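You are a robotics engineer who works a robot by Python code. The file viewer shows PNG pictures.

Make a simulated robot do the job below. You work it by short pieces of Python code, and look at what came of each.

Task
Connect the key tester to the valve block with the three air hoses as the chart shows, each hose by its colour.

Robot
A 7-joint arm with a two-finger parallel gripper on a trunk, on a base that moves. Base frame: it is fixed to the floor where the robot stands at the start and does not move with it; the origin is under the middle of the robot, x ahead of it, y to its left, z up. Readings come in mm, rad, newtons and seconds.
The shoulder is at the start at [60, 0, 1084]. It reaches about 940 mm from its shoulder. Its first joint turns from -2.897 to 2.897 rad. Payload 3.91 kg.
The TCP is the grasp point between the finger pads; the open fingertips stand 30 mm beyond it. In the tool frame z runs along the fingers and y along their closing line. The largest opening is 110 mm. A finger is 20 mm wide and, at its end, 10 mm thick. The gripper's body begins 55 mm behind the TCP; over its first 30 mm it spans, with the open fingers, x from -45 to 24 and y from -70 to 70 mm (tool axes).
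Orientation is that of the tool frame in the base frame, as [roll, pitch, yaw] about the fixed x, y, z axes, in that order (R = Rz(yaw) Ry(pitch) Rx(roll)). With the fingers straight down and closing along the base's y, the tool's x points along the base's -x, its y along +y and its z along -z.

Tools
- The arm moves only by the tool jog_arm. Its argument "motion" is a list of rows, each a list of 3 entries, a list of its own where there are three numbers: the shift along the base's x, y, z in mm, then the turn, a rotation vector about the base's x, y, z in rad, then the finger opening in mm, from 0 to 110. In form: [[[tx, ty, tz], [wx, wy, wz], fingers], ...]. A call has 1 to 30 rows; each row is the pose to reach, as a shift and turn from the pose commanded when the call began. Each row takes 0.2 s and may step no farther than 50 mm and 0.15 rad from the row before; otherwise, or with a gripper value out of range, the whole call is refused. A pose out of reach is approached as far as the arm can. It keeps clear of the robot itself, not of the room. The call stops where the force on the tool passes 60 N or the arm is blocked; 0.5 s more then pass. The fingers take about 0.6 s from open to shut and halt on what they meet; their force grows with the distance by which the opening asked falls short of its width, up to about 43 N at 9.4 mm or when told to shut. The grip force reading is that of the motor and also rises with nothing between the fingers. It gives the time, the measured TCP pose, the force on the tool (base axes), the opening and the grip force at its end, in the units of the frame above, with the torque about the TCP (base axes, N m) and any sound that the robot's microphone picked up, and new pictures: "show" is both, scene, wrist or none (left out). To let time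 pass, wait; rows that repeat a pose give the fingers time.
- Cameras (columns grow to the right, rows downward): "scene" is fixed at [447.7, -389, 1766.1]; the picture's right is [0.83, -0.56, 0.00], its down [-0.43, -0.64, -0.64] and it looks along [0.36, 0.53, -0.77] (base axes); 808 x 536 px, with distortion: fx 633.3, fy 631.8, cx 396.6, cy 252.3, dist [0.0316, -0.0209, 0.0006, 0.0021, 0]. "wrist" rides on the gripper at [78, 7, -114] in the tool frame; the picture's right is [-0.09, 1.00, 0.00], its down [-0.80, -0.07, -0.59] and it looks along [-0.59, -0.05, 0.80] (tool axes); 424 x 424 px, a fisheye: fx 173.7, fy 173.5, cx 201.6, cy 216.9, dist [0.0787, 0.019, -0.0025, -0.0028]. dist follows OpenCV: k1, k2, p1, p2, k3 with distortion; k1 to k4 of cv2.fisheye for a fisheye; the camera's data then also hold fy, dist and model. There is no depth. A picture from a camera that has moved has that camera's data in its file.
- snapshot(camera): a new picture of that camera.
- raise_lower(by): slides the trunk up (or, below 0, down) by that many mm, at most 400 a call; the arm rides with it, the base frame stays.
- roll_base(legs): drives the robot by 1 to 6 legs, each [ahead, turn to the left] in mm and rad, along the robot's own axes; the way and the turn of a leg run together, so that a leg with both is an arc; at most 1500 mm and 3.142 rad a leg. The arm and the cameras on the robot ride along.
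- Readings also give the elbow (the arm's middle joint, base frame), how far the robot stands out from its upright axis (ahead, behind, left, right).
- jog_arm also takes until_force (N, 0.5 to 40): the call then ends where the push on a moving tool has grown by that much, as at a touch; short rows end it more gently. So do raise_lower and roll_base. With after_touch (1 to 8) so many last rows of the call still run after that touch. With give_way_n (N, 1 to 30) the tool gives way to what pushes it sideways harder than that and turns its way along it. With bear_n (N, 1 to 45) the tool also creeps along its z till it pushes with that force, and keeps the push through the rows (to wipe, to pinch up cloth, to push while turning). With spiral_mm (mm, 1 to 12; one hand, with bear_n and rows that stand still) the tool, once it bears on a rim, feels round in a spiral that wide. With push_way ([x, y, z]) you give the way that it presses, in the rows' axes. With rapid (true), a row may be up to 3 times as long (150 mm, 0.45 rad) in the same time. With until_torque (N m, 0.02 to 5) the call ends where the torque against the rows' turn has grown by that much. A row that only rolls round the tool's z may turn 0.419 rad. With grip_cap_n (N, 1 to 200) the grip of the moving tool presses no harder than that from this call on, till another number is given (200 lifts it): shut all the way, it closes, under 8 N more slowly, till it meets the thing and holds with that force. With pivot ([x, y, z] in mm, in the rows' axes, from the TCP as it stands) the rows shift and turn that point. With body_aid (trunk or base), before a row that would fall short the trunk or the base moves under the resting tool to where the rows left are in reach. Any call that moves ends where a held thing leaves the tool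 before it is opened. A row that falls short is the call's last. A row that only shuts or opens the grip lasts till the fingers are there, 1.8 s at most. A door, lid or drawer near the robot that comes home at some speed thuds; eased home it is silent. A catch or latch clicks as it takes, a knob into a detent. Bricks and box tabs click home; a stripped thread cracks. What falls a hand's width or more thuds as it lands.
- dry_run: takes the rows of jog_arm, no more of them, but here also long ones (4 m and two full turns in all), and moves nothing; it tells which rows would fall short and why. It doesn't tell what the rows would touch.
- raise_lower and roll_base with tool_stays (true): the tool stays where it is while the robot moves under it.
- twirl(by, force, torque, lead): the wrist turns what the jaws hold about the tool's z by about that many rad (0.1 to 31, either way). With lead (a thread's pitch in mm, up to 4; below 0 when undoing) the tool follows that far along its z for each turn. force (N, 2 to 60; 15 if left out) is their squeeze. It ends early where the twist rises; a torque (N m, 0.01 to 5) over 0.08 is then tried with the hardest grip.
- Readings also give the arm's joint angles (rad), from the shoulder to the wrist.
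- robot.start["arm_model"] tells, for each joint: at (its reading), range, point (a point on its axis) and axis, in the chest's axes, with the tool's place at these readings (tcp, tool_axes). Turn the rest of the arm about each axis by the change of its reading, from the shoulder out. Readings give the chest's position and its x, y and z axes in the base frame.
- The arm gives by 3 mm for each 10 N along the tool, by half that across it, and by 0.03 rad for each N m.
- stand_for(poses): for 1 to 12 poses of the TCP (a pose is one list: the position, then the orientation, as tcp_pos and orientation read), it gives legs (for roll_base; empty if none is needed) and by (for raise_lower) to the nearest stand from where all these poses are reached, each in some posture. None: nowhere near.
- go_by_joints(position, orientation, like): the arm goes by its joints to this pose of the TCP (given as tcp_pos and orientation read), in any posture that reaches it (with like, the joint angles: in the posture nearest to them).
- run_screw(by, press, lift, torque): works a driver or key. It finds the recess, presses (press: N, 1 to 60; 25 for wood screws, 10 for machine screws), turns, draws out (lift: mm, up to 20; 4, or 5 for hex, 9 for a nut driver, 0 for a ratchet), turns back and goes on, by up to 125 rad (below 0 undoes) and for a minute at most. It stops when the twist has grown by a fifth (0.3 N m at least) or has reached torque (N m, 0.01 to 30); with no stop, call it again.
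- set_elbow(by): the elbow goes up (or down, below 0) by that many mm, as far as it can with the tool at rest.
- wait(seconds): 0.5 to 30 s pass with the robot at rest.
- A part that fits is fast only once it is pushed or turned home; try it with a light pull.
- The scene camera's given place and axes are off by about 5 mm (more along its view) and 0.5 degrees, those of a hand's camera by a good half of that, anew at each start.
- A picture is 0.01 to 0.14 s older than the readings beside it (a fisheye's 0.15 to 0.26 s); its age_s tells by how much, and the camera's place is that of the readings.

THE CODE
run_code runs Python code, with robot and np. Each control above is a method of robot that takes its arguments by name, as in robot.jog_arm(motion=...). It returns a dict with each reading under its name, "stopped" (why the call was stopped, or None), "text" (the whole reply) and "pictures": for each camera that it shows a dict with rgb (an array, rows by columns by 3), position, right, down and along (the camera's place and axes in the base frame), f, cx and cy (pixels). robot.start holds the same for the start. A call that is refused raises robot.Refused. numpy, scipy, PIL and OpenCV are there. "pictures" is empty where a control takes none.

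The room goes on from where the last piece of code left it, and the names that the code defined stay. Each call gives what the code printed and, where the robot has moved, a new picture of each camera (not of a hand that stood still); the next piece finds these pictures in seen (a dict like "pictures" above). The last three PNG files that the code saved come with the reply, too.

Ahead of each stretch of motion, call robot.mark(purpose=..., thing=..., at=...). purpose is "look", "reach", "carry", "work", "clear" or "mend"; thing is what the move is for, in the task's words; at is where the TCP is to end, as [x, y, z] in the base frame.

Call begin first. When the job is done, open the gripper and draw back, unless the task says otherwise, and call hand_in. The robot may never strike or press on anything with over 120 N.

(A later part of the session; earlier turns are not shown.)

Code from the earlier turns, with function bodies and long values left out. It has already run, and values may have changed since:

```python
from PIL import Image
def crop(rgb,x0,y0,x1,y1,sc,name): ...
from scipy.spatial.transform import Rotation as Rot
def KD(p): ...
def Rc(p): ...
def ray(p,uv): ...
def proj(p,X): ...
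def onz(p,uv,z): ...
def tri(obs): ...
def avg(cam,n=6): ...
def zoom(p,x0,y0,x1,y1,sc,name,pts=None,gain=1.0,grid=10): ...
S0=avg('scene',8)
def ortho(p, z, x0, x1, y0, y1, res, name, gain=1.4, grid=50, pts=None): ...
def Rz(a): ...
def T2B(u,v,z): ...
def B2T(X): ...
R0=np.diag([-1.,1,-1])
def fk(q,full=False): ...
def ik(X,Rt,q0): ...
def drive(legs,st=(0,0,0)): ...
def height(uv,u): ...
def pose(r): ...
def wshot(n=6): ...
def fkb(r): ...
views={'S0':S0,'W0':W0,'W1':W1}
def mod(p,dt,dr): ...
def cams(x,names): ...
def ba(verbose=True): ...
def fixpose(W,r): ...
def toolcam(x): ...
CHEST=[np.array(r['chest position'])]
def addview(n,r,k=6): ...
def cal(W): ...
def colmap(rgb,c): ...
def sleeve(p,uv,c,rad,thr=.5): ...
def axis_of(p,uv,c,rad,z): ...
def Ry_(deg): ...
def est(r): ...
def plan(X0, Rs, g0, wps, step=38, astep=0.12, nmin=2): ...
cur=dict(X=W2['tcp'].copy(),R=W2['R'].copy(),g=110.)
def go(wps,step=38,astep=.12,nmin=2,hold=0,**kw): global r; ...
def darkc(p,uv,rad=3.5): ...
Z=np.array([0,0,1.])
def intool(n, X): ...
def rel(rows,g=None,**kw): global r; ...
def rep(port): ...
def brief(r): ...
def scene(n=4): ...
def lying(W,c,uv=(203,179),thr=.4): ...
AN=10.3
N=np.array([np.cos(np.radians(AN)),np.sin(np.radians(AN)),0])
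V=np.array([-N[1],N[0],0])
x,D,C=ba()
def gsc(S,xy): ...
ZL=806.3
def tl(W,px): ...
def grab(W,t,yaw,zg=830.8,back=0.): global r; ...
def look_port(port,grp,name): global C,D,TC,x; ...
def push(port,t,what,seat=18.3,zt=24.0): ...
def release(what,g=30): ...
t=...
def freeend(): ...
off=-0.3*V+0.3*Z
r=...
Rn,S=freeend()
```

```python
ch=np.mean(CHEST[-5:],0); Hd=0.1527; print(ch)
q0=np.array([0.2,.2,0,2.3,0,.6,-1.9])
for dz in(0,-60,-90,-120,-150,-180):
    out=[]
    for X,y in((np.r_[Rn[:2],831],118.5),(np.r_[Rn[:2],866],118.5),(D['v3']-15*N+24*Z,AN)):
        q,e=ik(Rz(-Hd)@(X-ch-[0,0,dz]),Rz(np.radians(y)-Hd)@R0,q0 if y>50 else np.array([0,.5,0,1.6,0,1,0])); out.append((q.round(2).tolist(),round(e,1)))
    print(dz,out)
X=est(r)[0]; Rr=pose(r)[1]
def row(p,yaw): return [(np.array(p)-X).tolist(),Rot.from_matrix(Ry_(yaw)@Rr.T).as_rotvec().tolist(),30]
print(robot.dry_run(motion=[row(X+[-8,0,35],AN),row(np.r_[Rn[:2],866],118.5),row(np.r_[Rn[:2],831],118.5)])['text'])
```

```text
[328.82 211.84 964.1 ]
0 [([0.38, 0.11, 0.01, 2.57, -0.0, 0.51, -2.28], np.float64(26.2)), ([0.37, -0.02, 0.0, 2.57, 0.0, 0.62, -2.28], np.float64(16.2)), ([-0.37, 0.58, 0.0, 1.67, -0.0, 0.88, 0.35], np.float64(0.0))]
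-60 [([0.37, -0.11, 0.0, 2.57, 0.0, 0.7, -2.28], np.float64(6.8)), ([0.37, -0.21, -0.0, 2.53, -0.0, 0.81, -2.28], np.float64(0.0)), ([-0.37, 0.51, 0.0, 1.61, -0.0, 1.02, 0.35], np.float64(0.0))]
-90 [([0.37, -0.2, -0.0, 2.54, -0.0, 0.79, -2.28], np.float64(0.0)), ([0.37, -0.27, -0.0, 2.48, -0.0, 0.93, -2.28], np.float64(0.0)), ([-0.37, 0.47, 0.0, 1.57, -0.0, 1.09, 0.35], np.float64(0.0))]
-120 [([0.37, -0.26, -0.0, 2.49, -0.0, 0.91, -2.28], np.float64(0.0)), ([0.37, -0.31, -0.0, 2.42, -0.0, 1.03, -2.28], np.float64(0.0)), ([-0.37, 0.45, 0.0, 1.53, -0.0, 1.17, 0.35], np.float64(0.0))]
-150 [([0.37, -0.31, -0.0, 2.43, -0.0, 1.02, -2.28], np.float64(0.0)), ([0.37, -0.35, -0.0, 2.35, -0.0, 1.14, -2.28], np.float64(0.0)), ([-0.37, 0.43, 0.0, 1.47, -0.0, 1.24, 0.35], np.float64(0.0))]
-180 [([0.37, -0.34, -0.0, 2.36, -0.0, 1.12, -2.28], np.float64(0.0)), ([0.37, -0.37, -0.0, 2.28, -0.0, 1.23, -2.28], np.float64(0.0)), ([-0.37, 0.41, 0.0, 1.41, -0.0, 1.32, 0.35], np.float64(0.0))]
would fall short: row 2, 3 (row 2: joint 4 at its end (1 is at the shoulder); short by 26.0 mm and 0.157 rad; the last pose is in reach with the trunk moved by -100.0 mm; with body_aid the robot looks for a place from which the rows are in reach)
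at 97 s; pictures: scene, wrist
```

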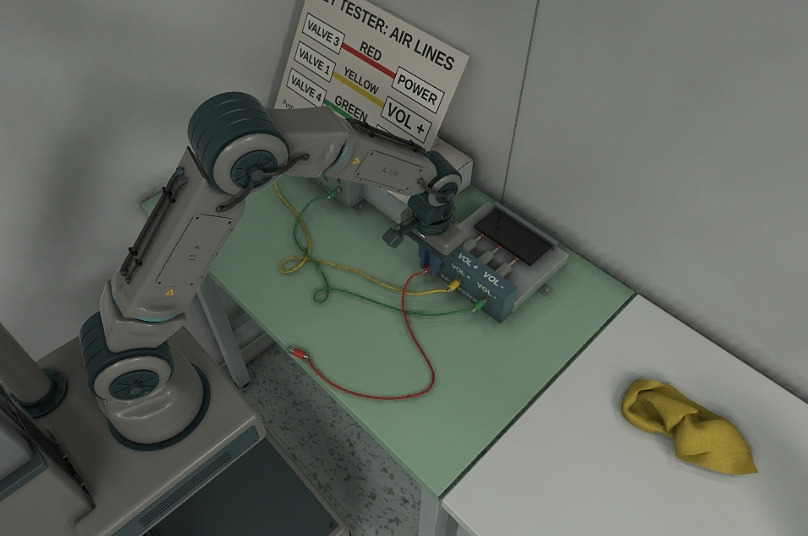

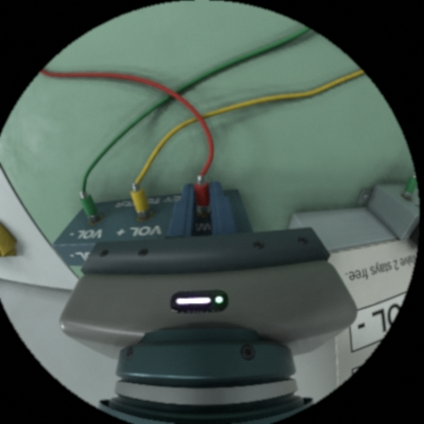

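```python
release('red hose in POWER')
c0=cur['X']
r=go([(c0-8*N+42*Z,Ry_(AN),30)],step=25,show='none')
robot.mark(purpose='reach',thing='red hose, second coupling',at=[Rn[0].round(),Rn[1].round(),831])
r=robot.roll_base(legs=[[-85,0]]); print(r['text'])
cur['X'],cur['R']=est(r); CHEST.append(np.array(r['chest position']))
Rn,S=freeend()
X=cur['X']; Rr=cur['R']
print(robot.dry_run(motion=[row(np.r_[Rn[:2],866],118.5),row(np.r_[Rn[:2],831],118.5),row(D['v3']-10*N+24*Z,AN)])['text'])
```

```text
clock: 98.7 | tcp_pos: [904.7, 176.4, 862.8] | orientation: [-3.142, 0.016, -2.96] | force: [-0.1, 0.3, 0.0] | mean force: [-0.34, 0.11, -0.03] | wrist_torque: [0.0, -0.01, -0.01] | grip_width: 30.0 | grasp_force: 0.0
clock: 99.5 | tcp_pos: [893.4, 172.9, 903.0] | orientation: [3.141, 0.005, -2.961] | force: [-0.1, 0.4, 0.2] | wrist_torque: [0.01, 0.0, 0.02] | grip_width: 30.0 | grasp_force: 0.0
2 rows; cmd [894.2 174.3 904.9] est [893.6 172.6 903.3]
clock: 100.7
tcp_pos: [810.6, 159.2, 902.8]
orientation: [3.141, 0.005, -2.963]
force: [-0.2, 0.6, 0.0]
wrist_torque: [0.02, -0.01, 0.03]
grip_width: 30.0
grasp_force: 0.0
joint angles: [0.326, 0.463, 0.101, 1.752, -0.054, 0.925, -0.232]
elbow: [508.3, 177.9, 1286.4]
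trunk travel left (down, up): [-409.0, 201.0]
robot x, y, heading: [245.6, 200.6, 0.148]
stands out: [601.0, 254.0, 258.0, 258.0]
chest position: [245.7, 200.4, 963.2]
chest axes: [[0.9885, 0.1511, 0.0003], [-0.1511, 0.9885, 0.0], [-0.0003, 0.0, 1.0]]
free end u,v [642.396  55.667] hose corner
every row is in reach
at 101 s; pictures: scene, wrist
```

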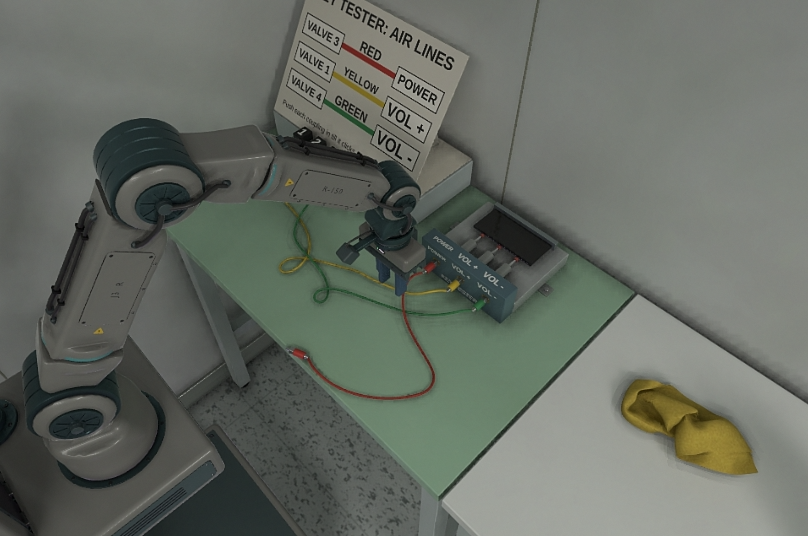

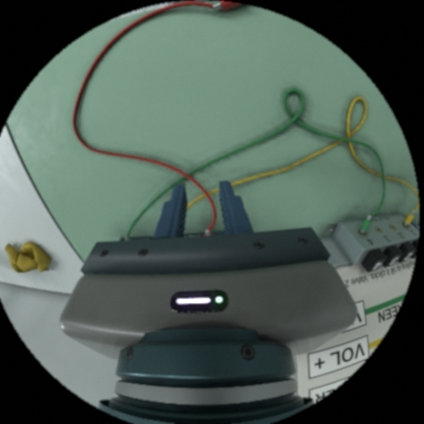

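```python
r=go([(np.array([690,165,897.]),Ry_(80),32),(np.r_[Rn[:2],866],Ry_(118.5),34)],astep=.125,show='none')
W=addview('W',r); del views['W']
zoom(W,165,140,255,215,11,'a.png',gain=1.3,grid=5)
t=lying(W,'R')
```

```text
clock: 104.8 | tcp_pos: [622.7, 168.5, 866.5] | orientation: [3.141, -0.001, -1.072] | force: [-0.3, -0.7, -0.3] | wrist_torque: [0.01, 0.05, 0.01] | grip_width: 34.3 | grasp_force: 0.1
18 rows; cmd [622.1 169.6 866. ] est [622.1 168.8 866.2]
tcp [622.7 168.5 866.5] [622.1 167.8 865.8] [621.4 169.1 865.9]
sleeve px [201.953 180.017] tool [-1.279 -0.439 59.762]
at 105 s; pictures: scene, wrist, a.png
```

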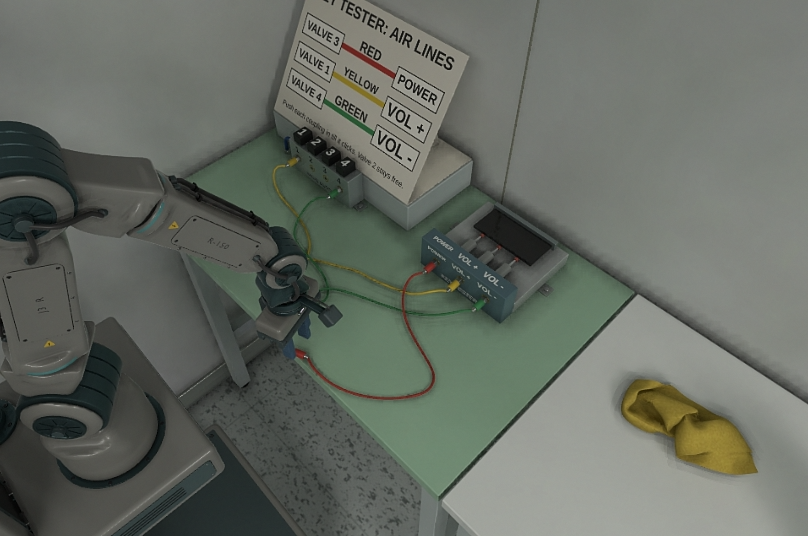

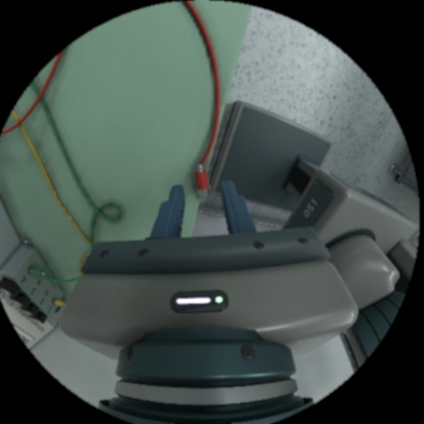

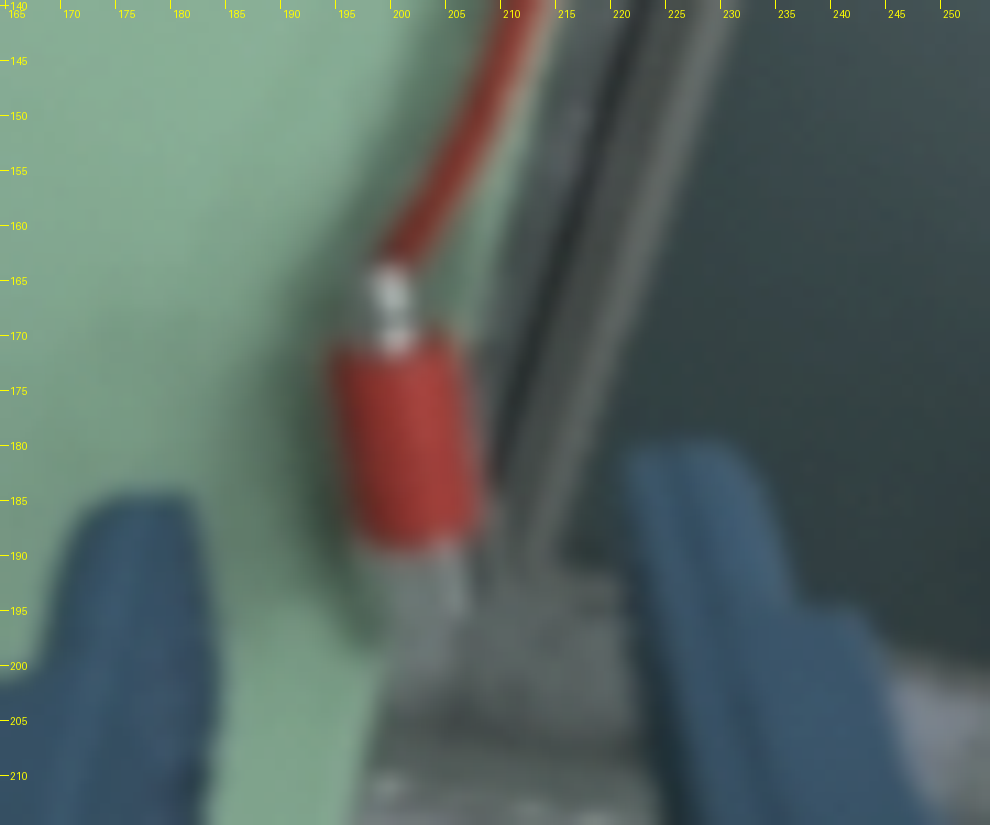

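```python
Q=tl(W,[(199.2,164),(201.5,180),(202.8,189)]); print(Q)
dy=np.degrees(np.arctan2(Q[2,1]-Q[0,1],Q[0,0]-Q[2,0])); print(dy)
G=grab(W,Q[1]+[0.3,-1.3,0],118.5+min(dy,3)*.8,zg=830.8)
if G: zoom(G,165,150,250,245,8,'b.png',gain=1.8,grid=5); print('grasp z',G['tcp'][2])
S=scene(4); ortho(S,806,580,960,-60,640,0.6,'a.png',gain=1.5,grid=50)
```

```text
[[ 17.116  -1.565  59.791]
 [ -1.213  -0.924  59.762]
 [-12.264  -0.52   59.744]]
2.036501168143993
clock: 106.6 | tcp_pos: [623.9, 171.4, 831.6] | orientation: [3.14, -0.001, -1.044] | force: [-0.1, 0.6, -1.0] | wrist_torque: [0.01, 0.0, 0.01] | grip_width: 34.3 | grasp_force: 0.0
3 rows; cmd [623.8 171.2 830.7] est [623.6 171.6 831.7]
clock: 107.1 | tcp_pos: [623.8, 171.5, 831.5] | orientation: [3.14, -0.001, -1.044] | force: [0.1, -0.1, 0.8] | mean force: [-0.09, 0.0, 0.55] | wrist_torque: [0.0, -0.01, 0.0] | grip_width: 12.2 | grasp_force: 42.7
tcp [623.8 171.5 831.5] [623.5 170.9 830.7] [623.1 172.3 831.5]
grasp z 831.227531190389
at 107 s; pictures: scene, wrist, b.png, a.png
```

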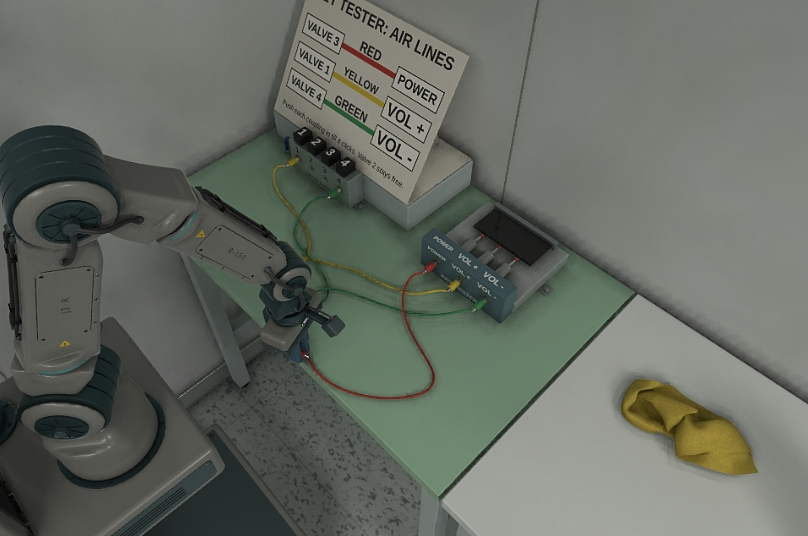

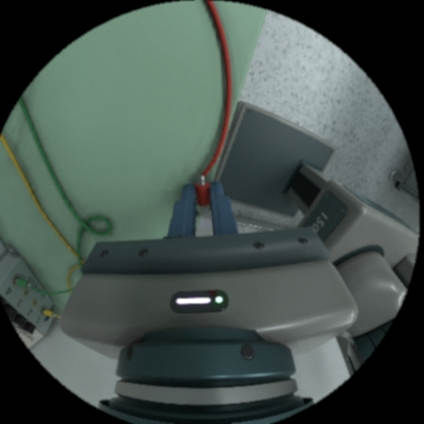

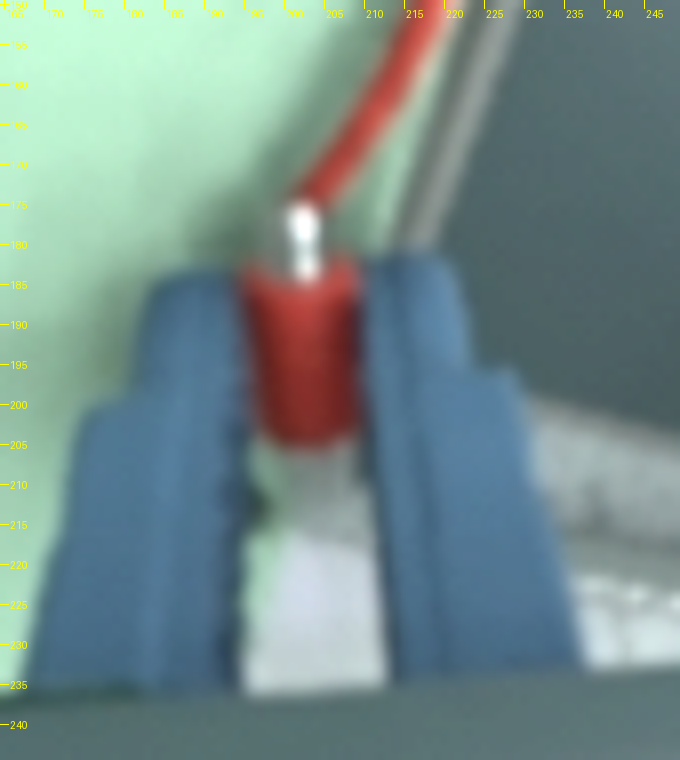

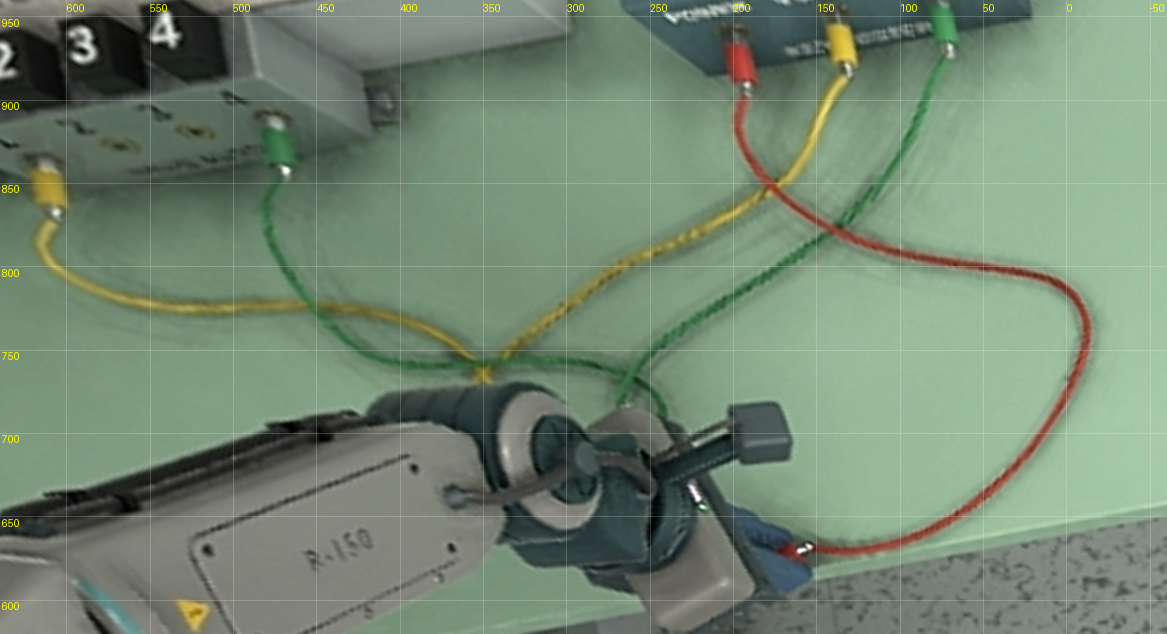

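```python
pre=D['v3']-37*N+25*Z
robot.mark(purpose='carry',thing='red hose to valve 3',at=(pre+20*N).round().tolist())
c0=cur['X']
r=go([(c0+[10,4,45],Ry_(112),0),(T2B(765,185,945),Ry_(62),0),(T2B(850,320,905),Ry_(AN+8),0),(pre-16*N+7*Z,Ry_(AN),0),(pre,Ry_(AN),0)],step=30,astep=.125,show='none')
t=look_port('v3',['v3','v2'],'W13')
```

```text
clock: 111.8 | tcp_pos: [831.6, 485.5, 863.7] | orientation: [3.138, -0.002, -2.96] | force: [-0.9, -0.7, -2.1] | wrist_torque: [-0.01, -0.04, 0.01] | grip_width: 12.2 | grasp_force: 43.0
21 rows; cmd [829.8 485.4 863.4] est [831.  486.  863.8]
tcp [831.6 485.5 863.7] [831.5 485.3 862.2] [830.4 486.4 864. ]
v3 [205.382 225.156] [207.288 225.032] True
v2 [248.865 221.86 ] [250.592 221.65 ] True
v3 in tool [-35.692   1.69   24.598] D [866.078 492.405 838.508]
at 112 s; pictures: scene, wrist, a.png
```

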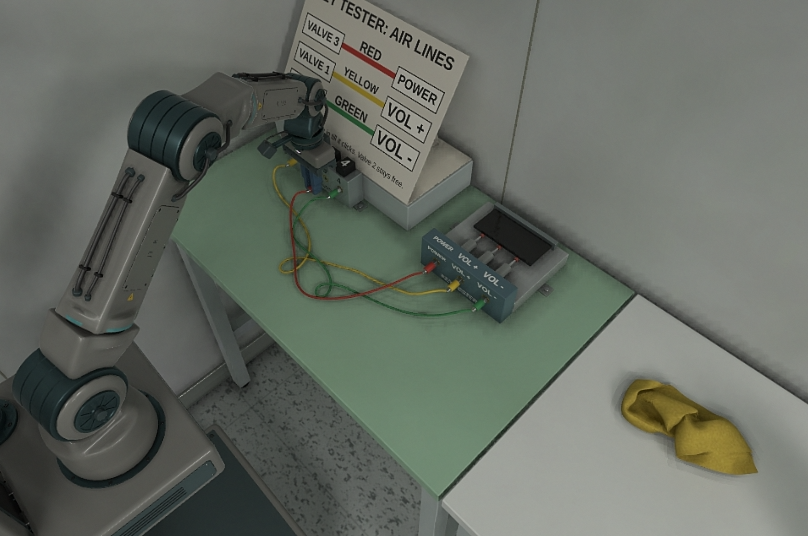

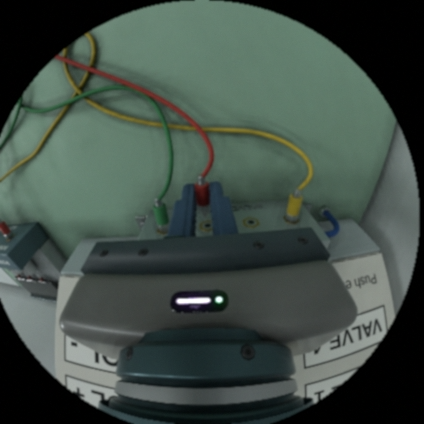

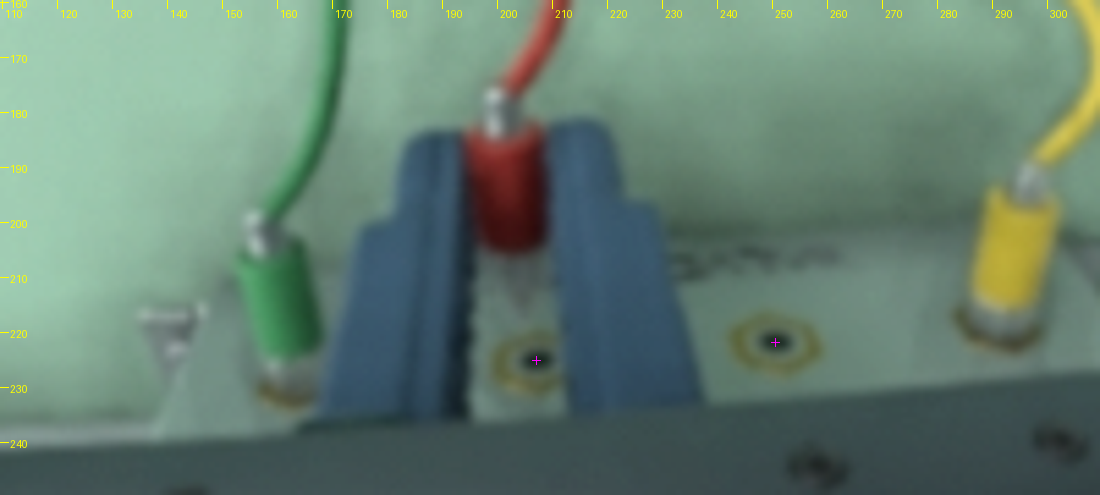

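```python
port='v3'
robot.mark(purpose='work',thing='red hose into valve 3',at=(D[port]-17*N+25*Z).round().tolist())
off=(t[1]+0.2)*V-(t[2]-24.9)*Z; L=-t[0]-16.8
ds=list(np.linspace(3.,L,5))+[L+d for d in (3,6,8.5,11,13,15,17)]
r=rel([off+d*N for d in ds],until_force=22,show='none'); rep(port)
if 'snap' in str(r.get('heard','')):
    robot.mark(purpose='work',thing='red hose in valve 3, light pull',at=(D[port]-19*N+25*Z).round().tolist())
    f=-np.array(r['force'])@N; b=0.5*(max(f,0)+7.5)
    r=rel([-b/2*N,-b*N],show='none'); rep(port)
W=addview('W',r); del views['W']; zoom(W,135,165,330,245,6,'b.png',gain=2.0)
```

```text
clock: 114.2 | tcp_pos: [847.9, 490.8, 864.5] | orientation: [-3.138, -0.015, -2.963] | force: [-5.5, -3.4, 2.2] | wrist_torque: [-0.08, 0.12, 0.0] | grip_width: 12.2 | grasp_force: 43.1 | heard: snap | stopped in row 10: the force on the tool changed by as much as was asked; the commanded pose now lies on the row's line, as far along as the tool got
tcp-port N,V,Z [-17.6   1.7  25.8] force N,V,Z [-6.  -2.4  2.2]
clock: 114.9 | tcp_pos: [849.1, 488.9, 863.8] | orientation: [-3.14, 0.007, -2.961] | force: [8.6, 1.1, -0.7] | wrist_torque: [0.01, -0.17, 0.03] | grip_width: 12.2 | grasp_force: 43.4
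tcp-port N,V,Z [-17.7  -0.6  25.4] force N,V,Z [ 8.7 -0.5 -0.7]
tcp [849.1 488.9 863.8] [848.7 489.8 862.1] [848.4 488.4 864. ]
at 115 s; pictures: scene, wrist, b.png
```

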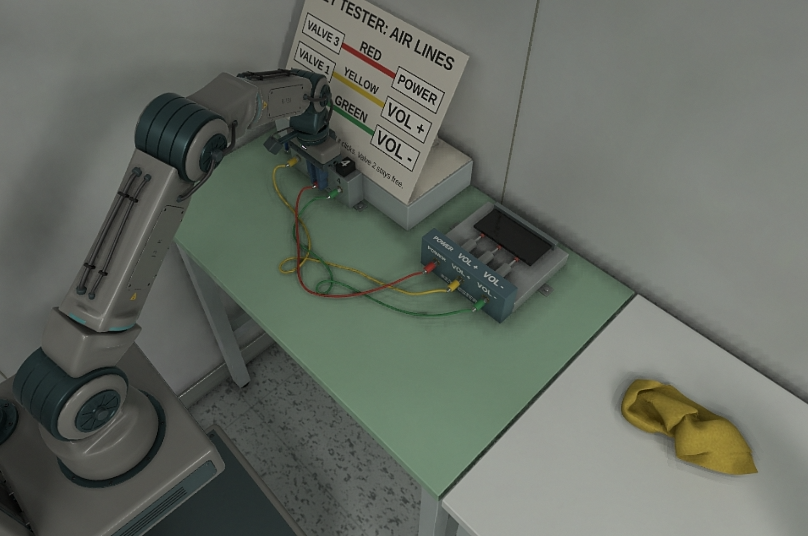

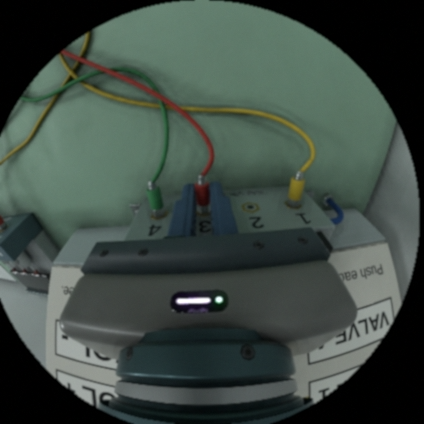

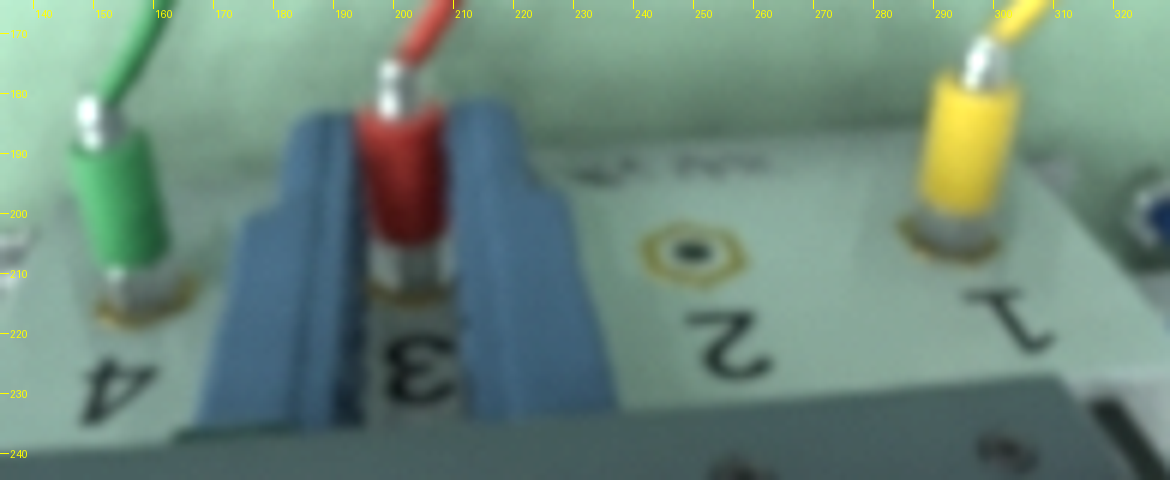

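```python
release('red hose in valve 3',g=28)
c0=cur['X']; end=c0-130*N+40*V+150*Z
robot.mark(purpose='clear',thing='air hoses',at=end.round().tolist())
r=go([(c0-8*N+36*Z,Ry_(AN),28),(end,Ry_(AN),80)],step=34,show='none')
S=scene(6); zoom(S,260,120,530,340,4.2,'a.png',gain=1.5,grid=0)
W=addview('W',r); del views['W']; zoom(W,20,100,300,260,4,'b.png',gain=1.4,grid=0)
d=np.abs(S['rgb'].astype(float)/S['rgb'][330:500,600:800].mean()-S0['rgb'].astype(float)/S0['rgb'][330:500,600:800].mean()).max(2)
Image.fromarray(np.clip(d*500,0,255).astype(np.uint8)).save('c.png')
```

```text
clock: 116.3 | tcp_pos: [849.2, 489.0, 863.6] | orientation: [-3.14, 0.007, -2.959] | force: [-0.6, -0.6, 0.3] | mean force: [0.34, -0.82, -0.1] | wrist_torque: [0.03, -0.02, 0.0] | grip_width: 28.2 | grasp_force: 0.0
clock: 118.2 | tcp_pos: [707.2, 506.3, 1015.1] | orientation: [-3.14, 0.005, -2.963] | force: [0.3, 0.7, 0.2] | wrist_torque: [-0.02, -0.02, 0.0] | grip_width: 80.3 | grasp_force: 0.1
7 rows; cmd [ 710.2  504.3 1013.9] est [ 707.5  506.  1014.9]
tcp [ 707.2  506.3 1015.1] [ 706.1  506.6 1011.4] [ 707.8  505.7 1014.7]
at 118 s; pictures: scene, wrist, a.png, b.png, c.png
```

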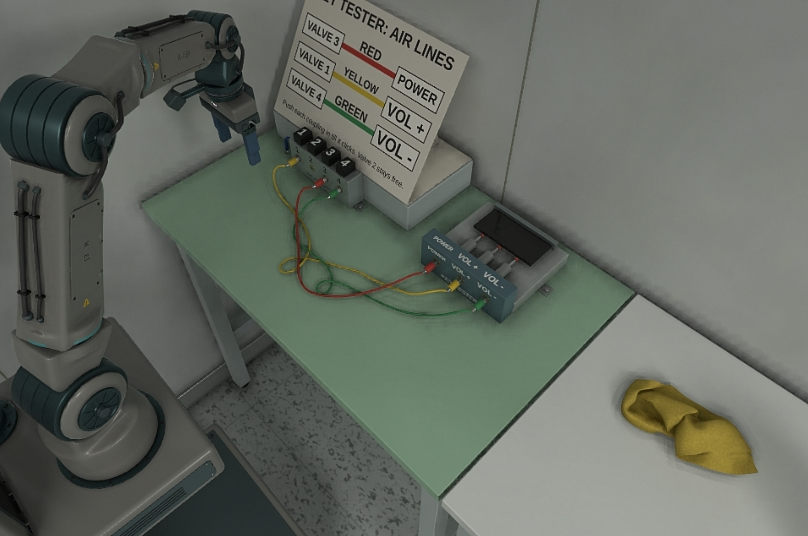

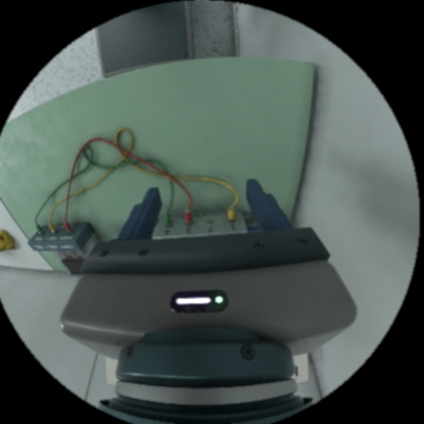

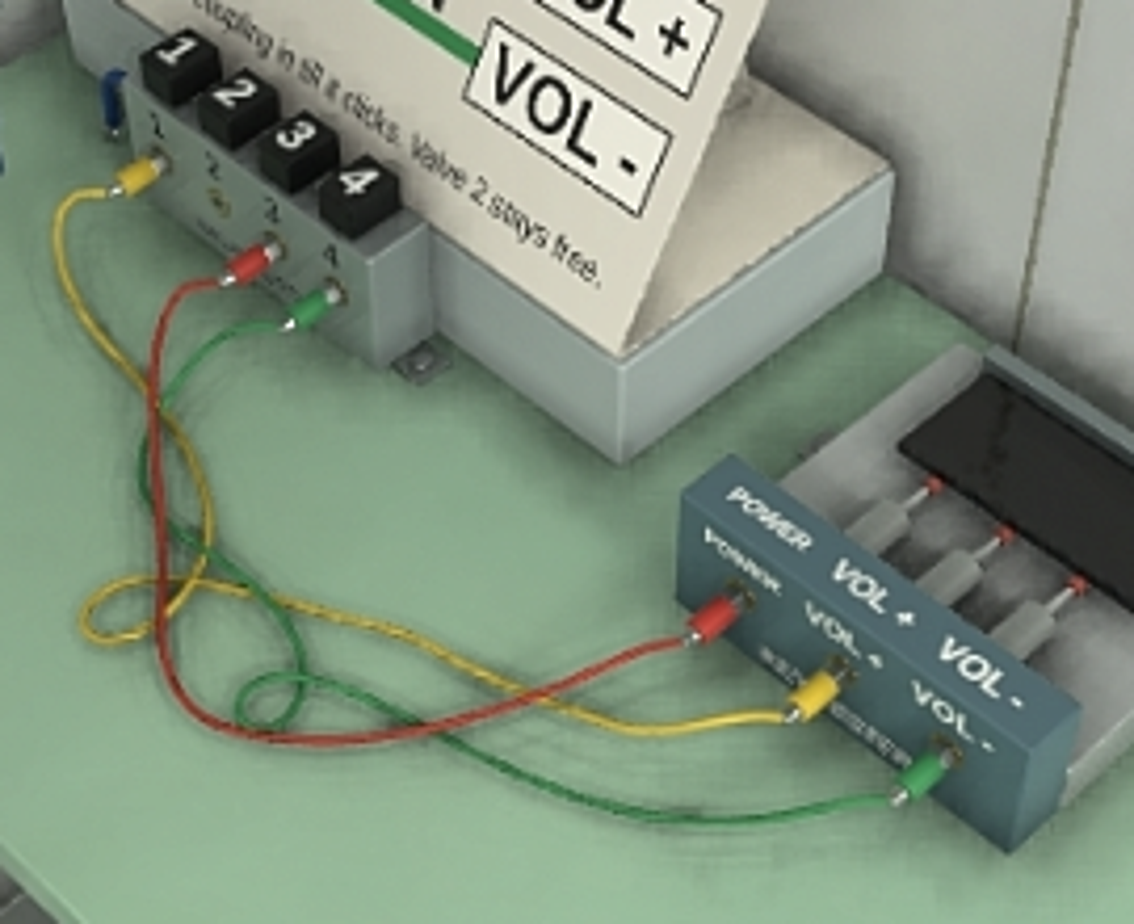

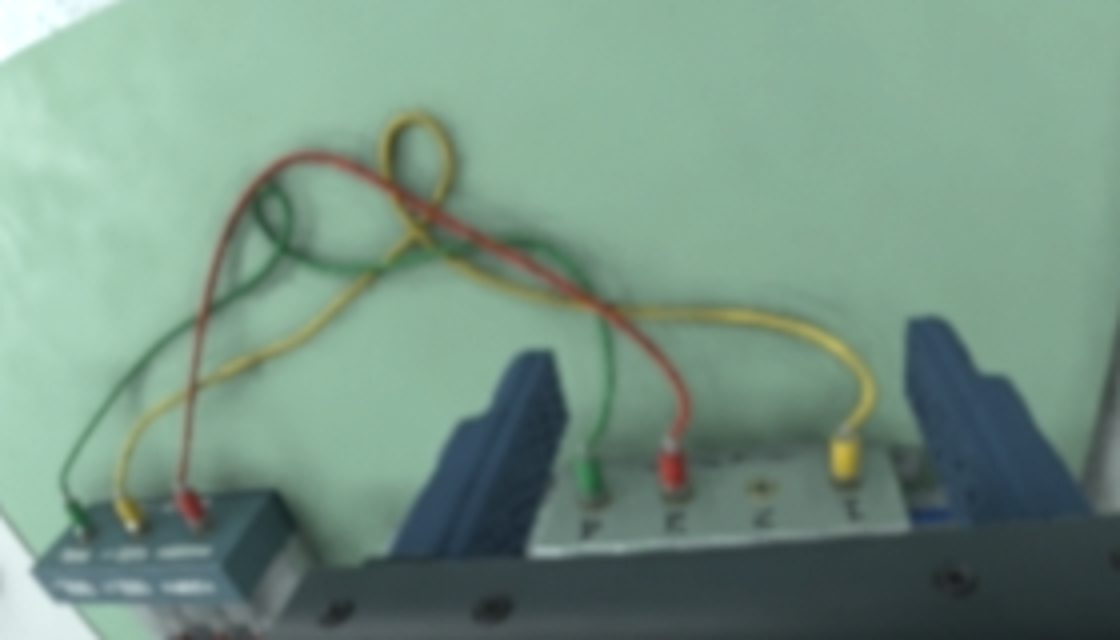

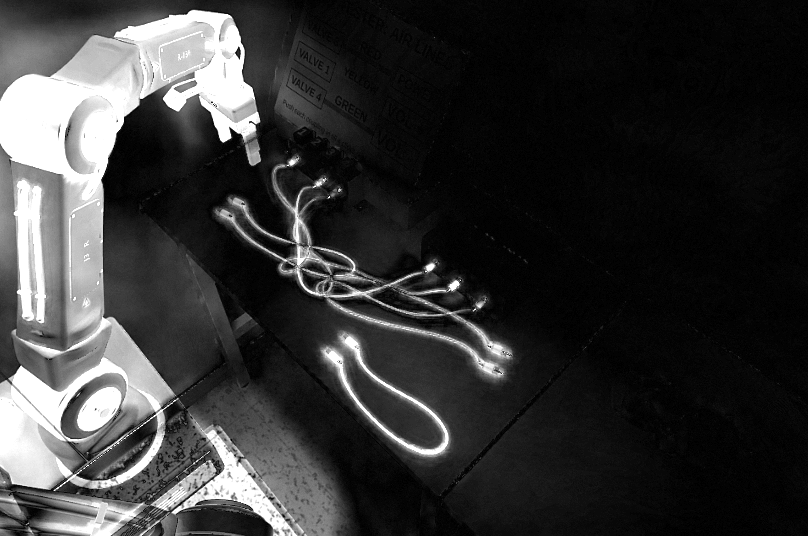

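Request:
hand_in()

```text
Handed in.
```

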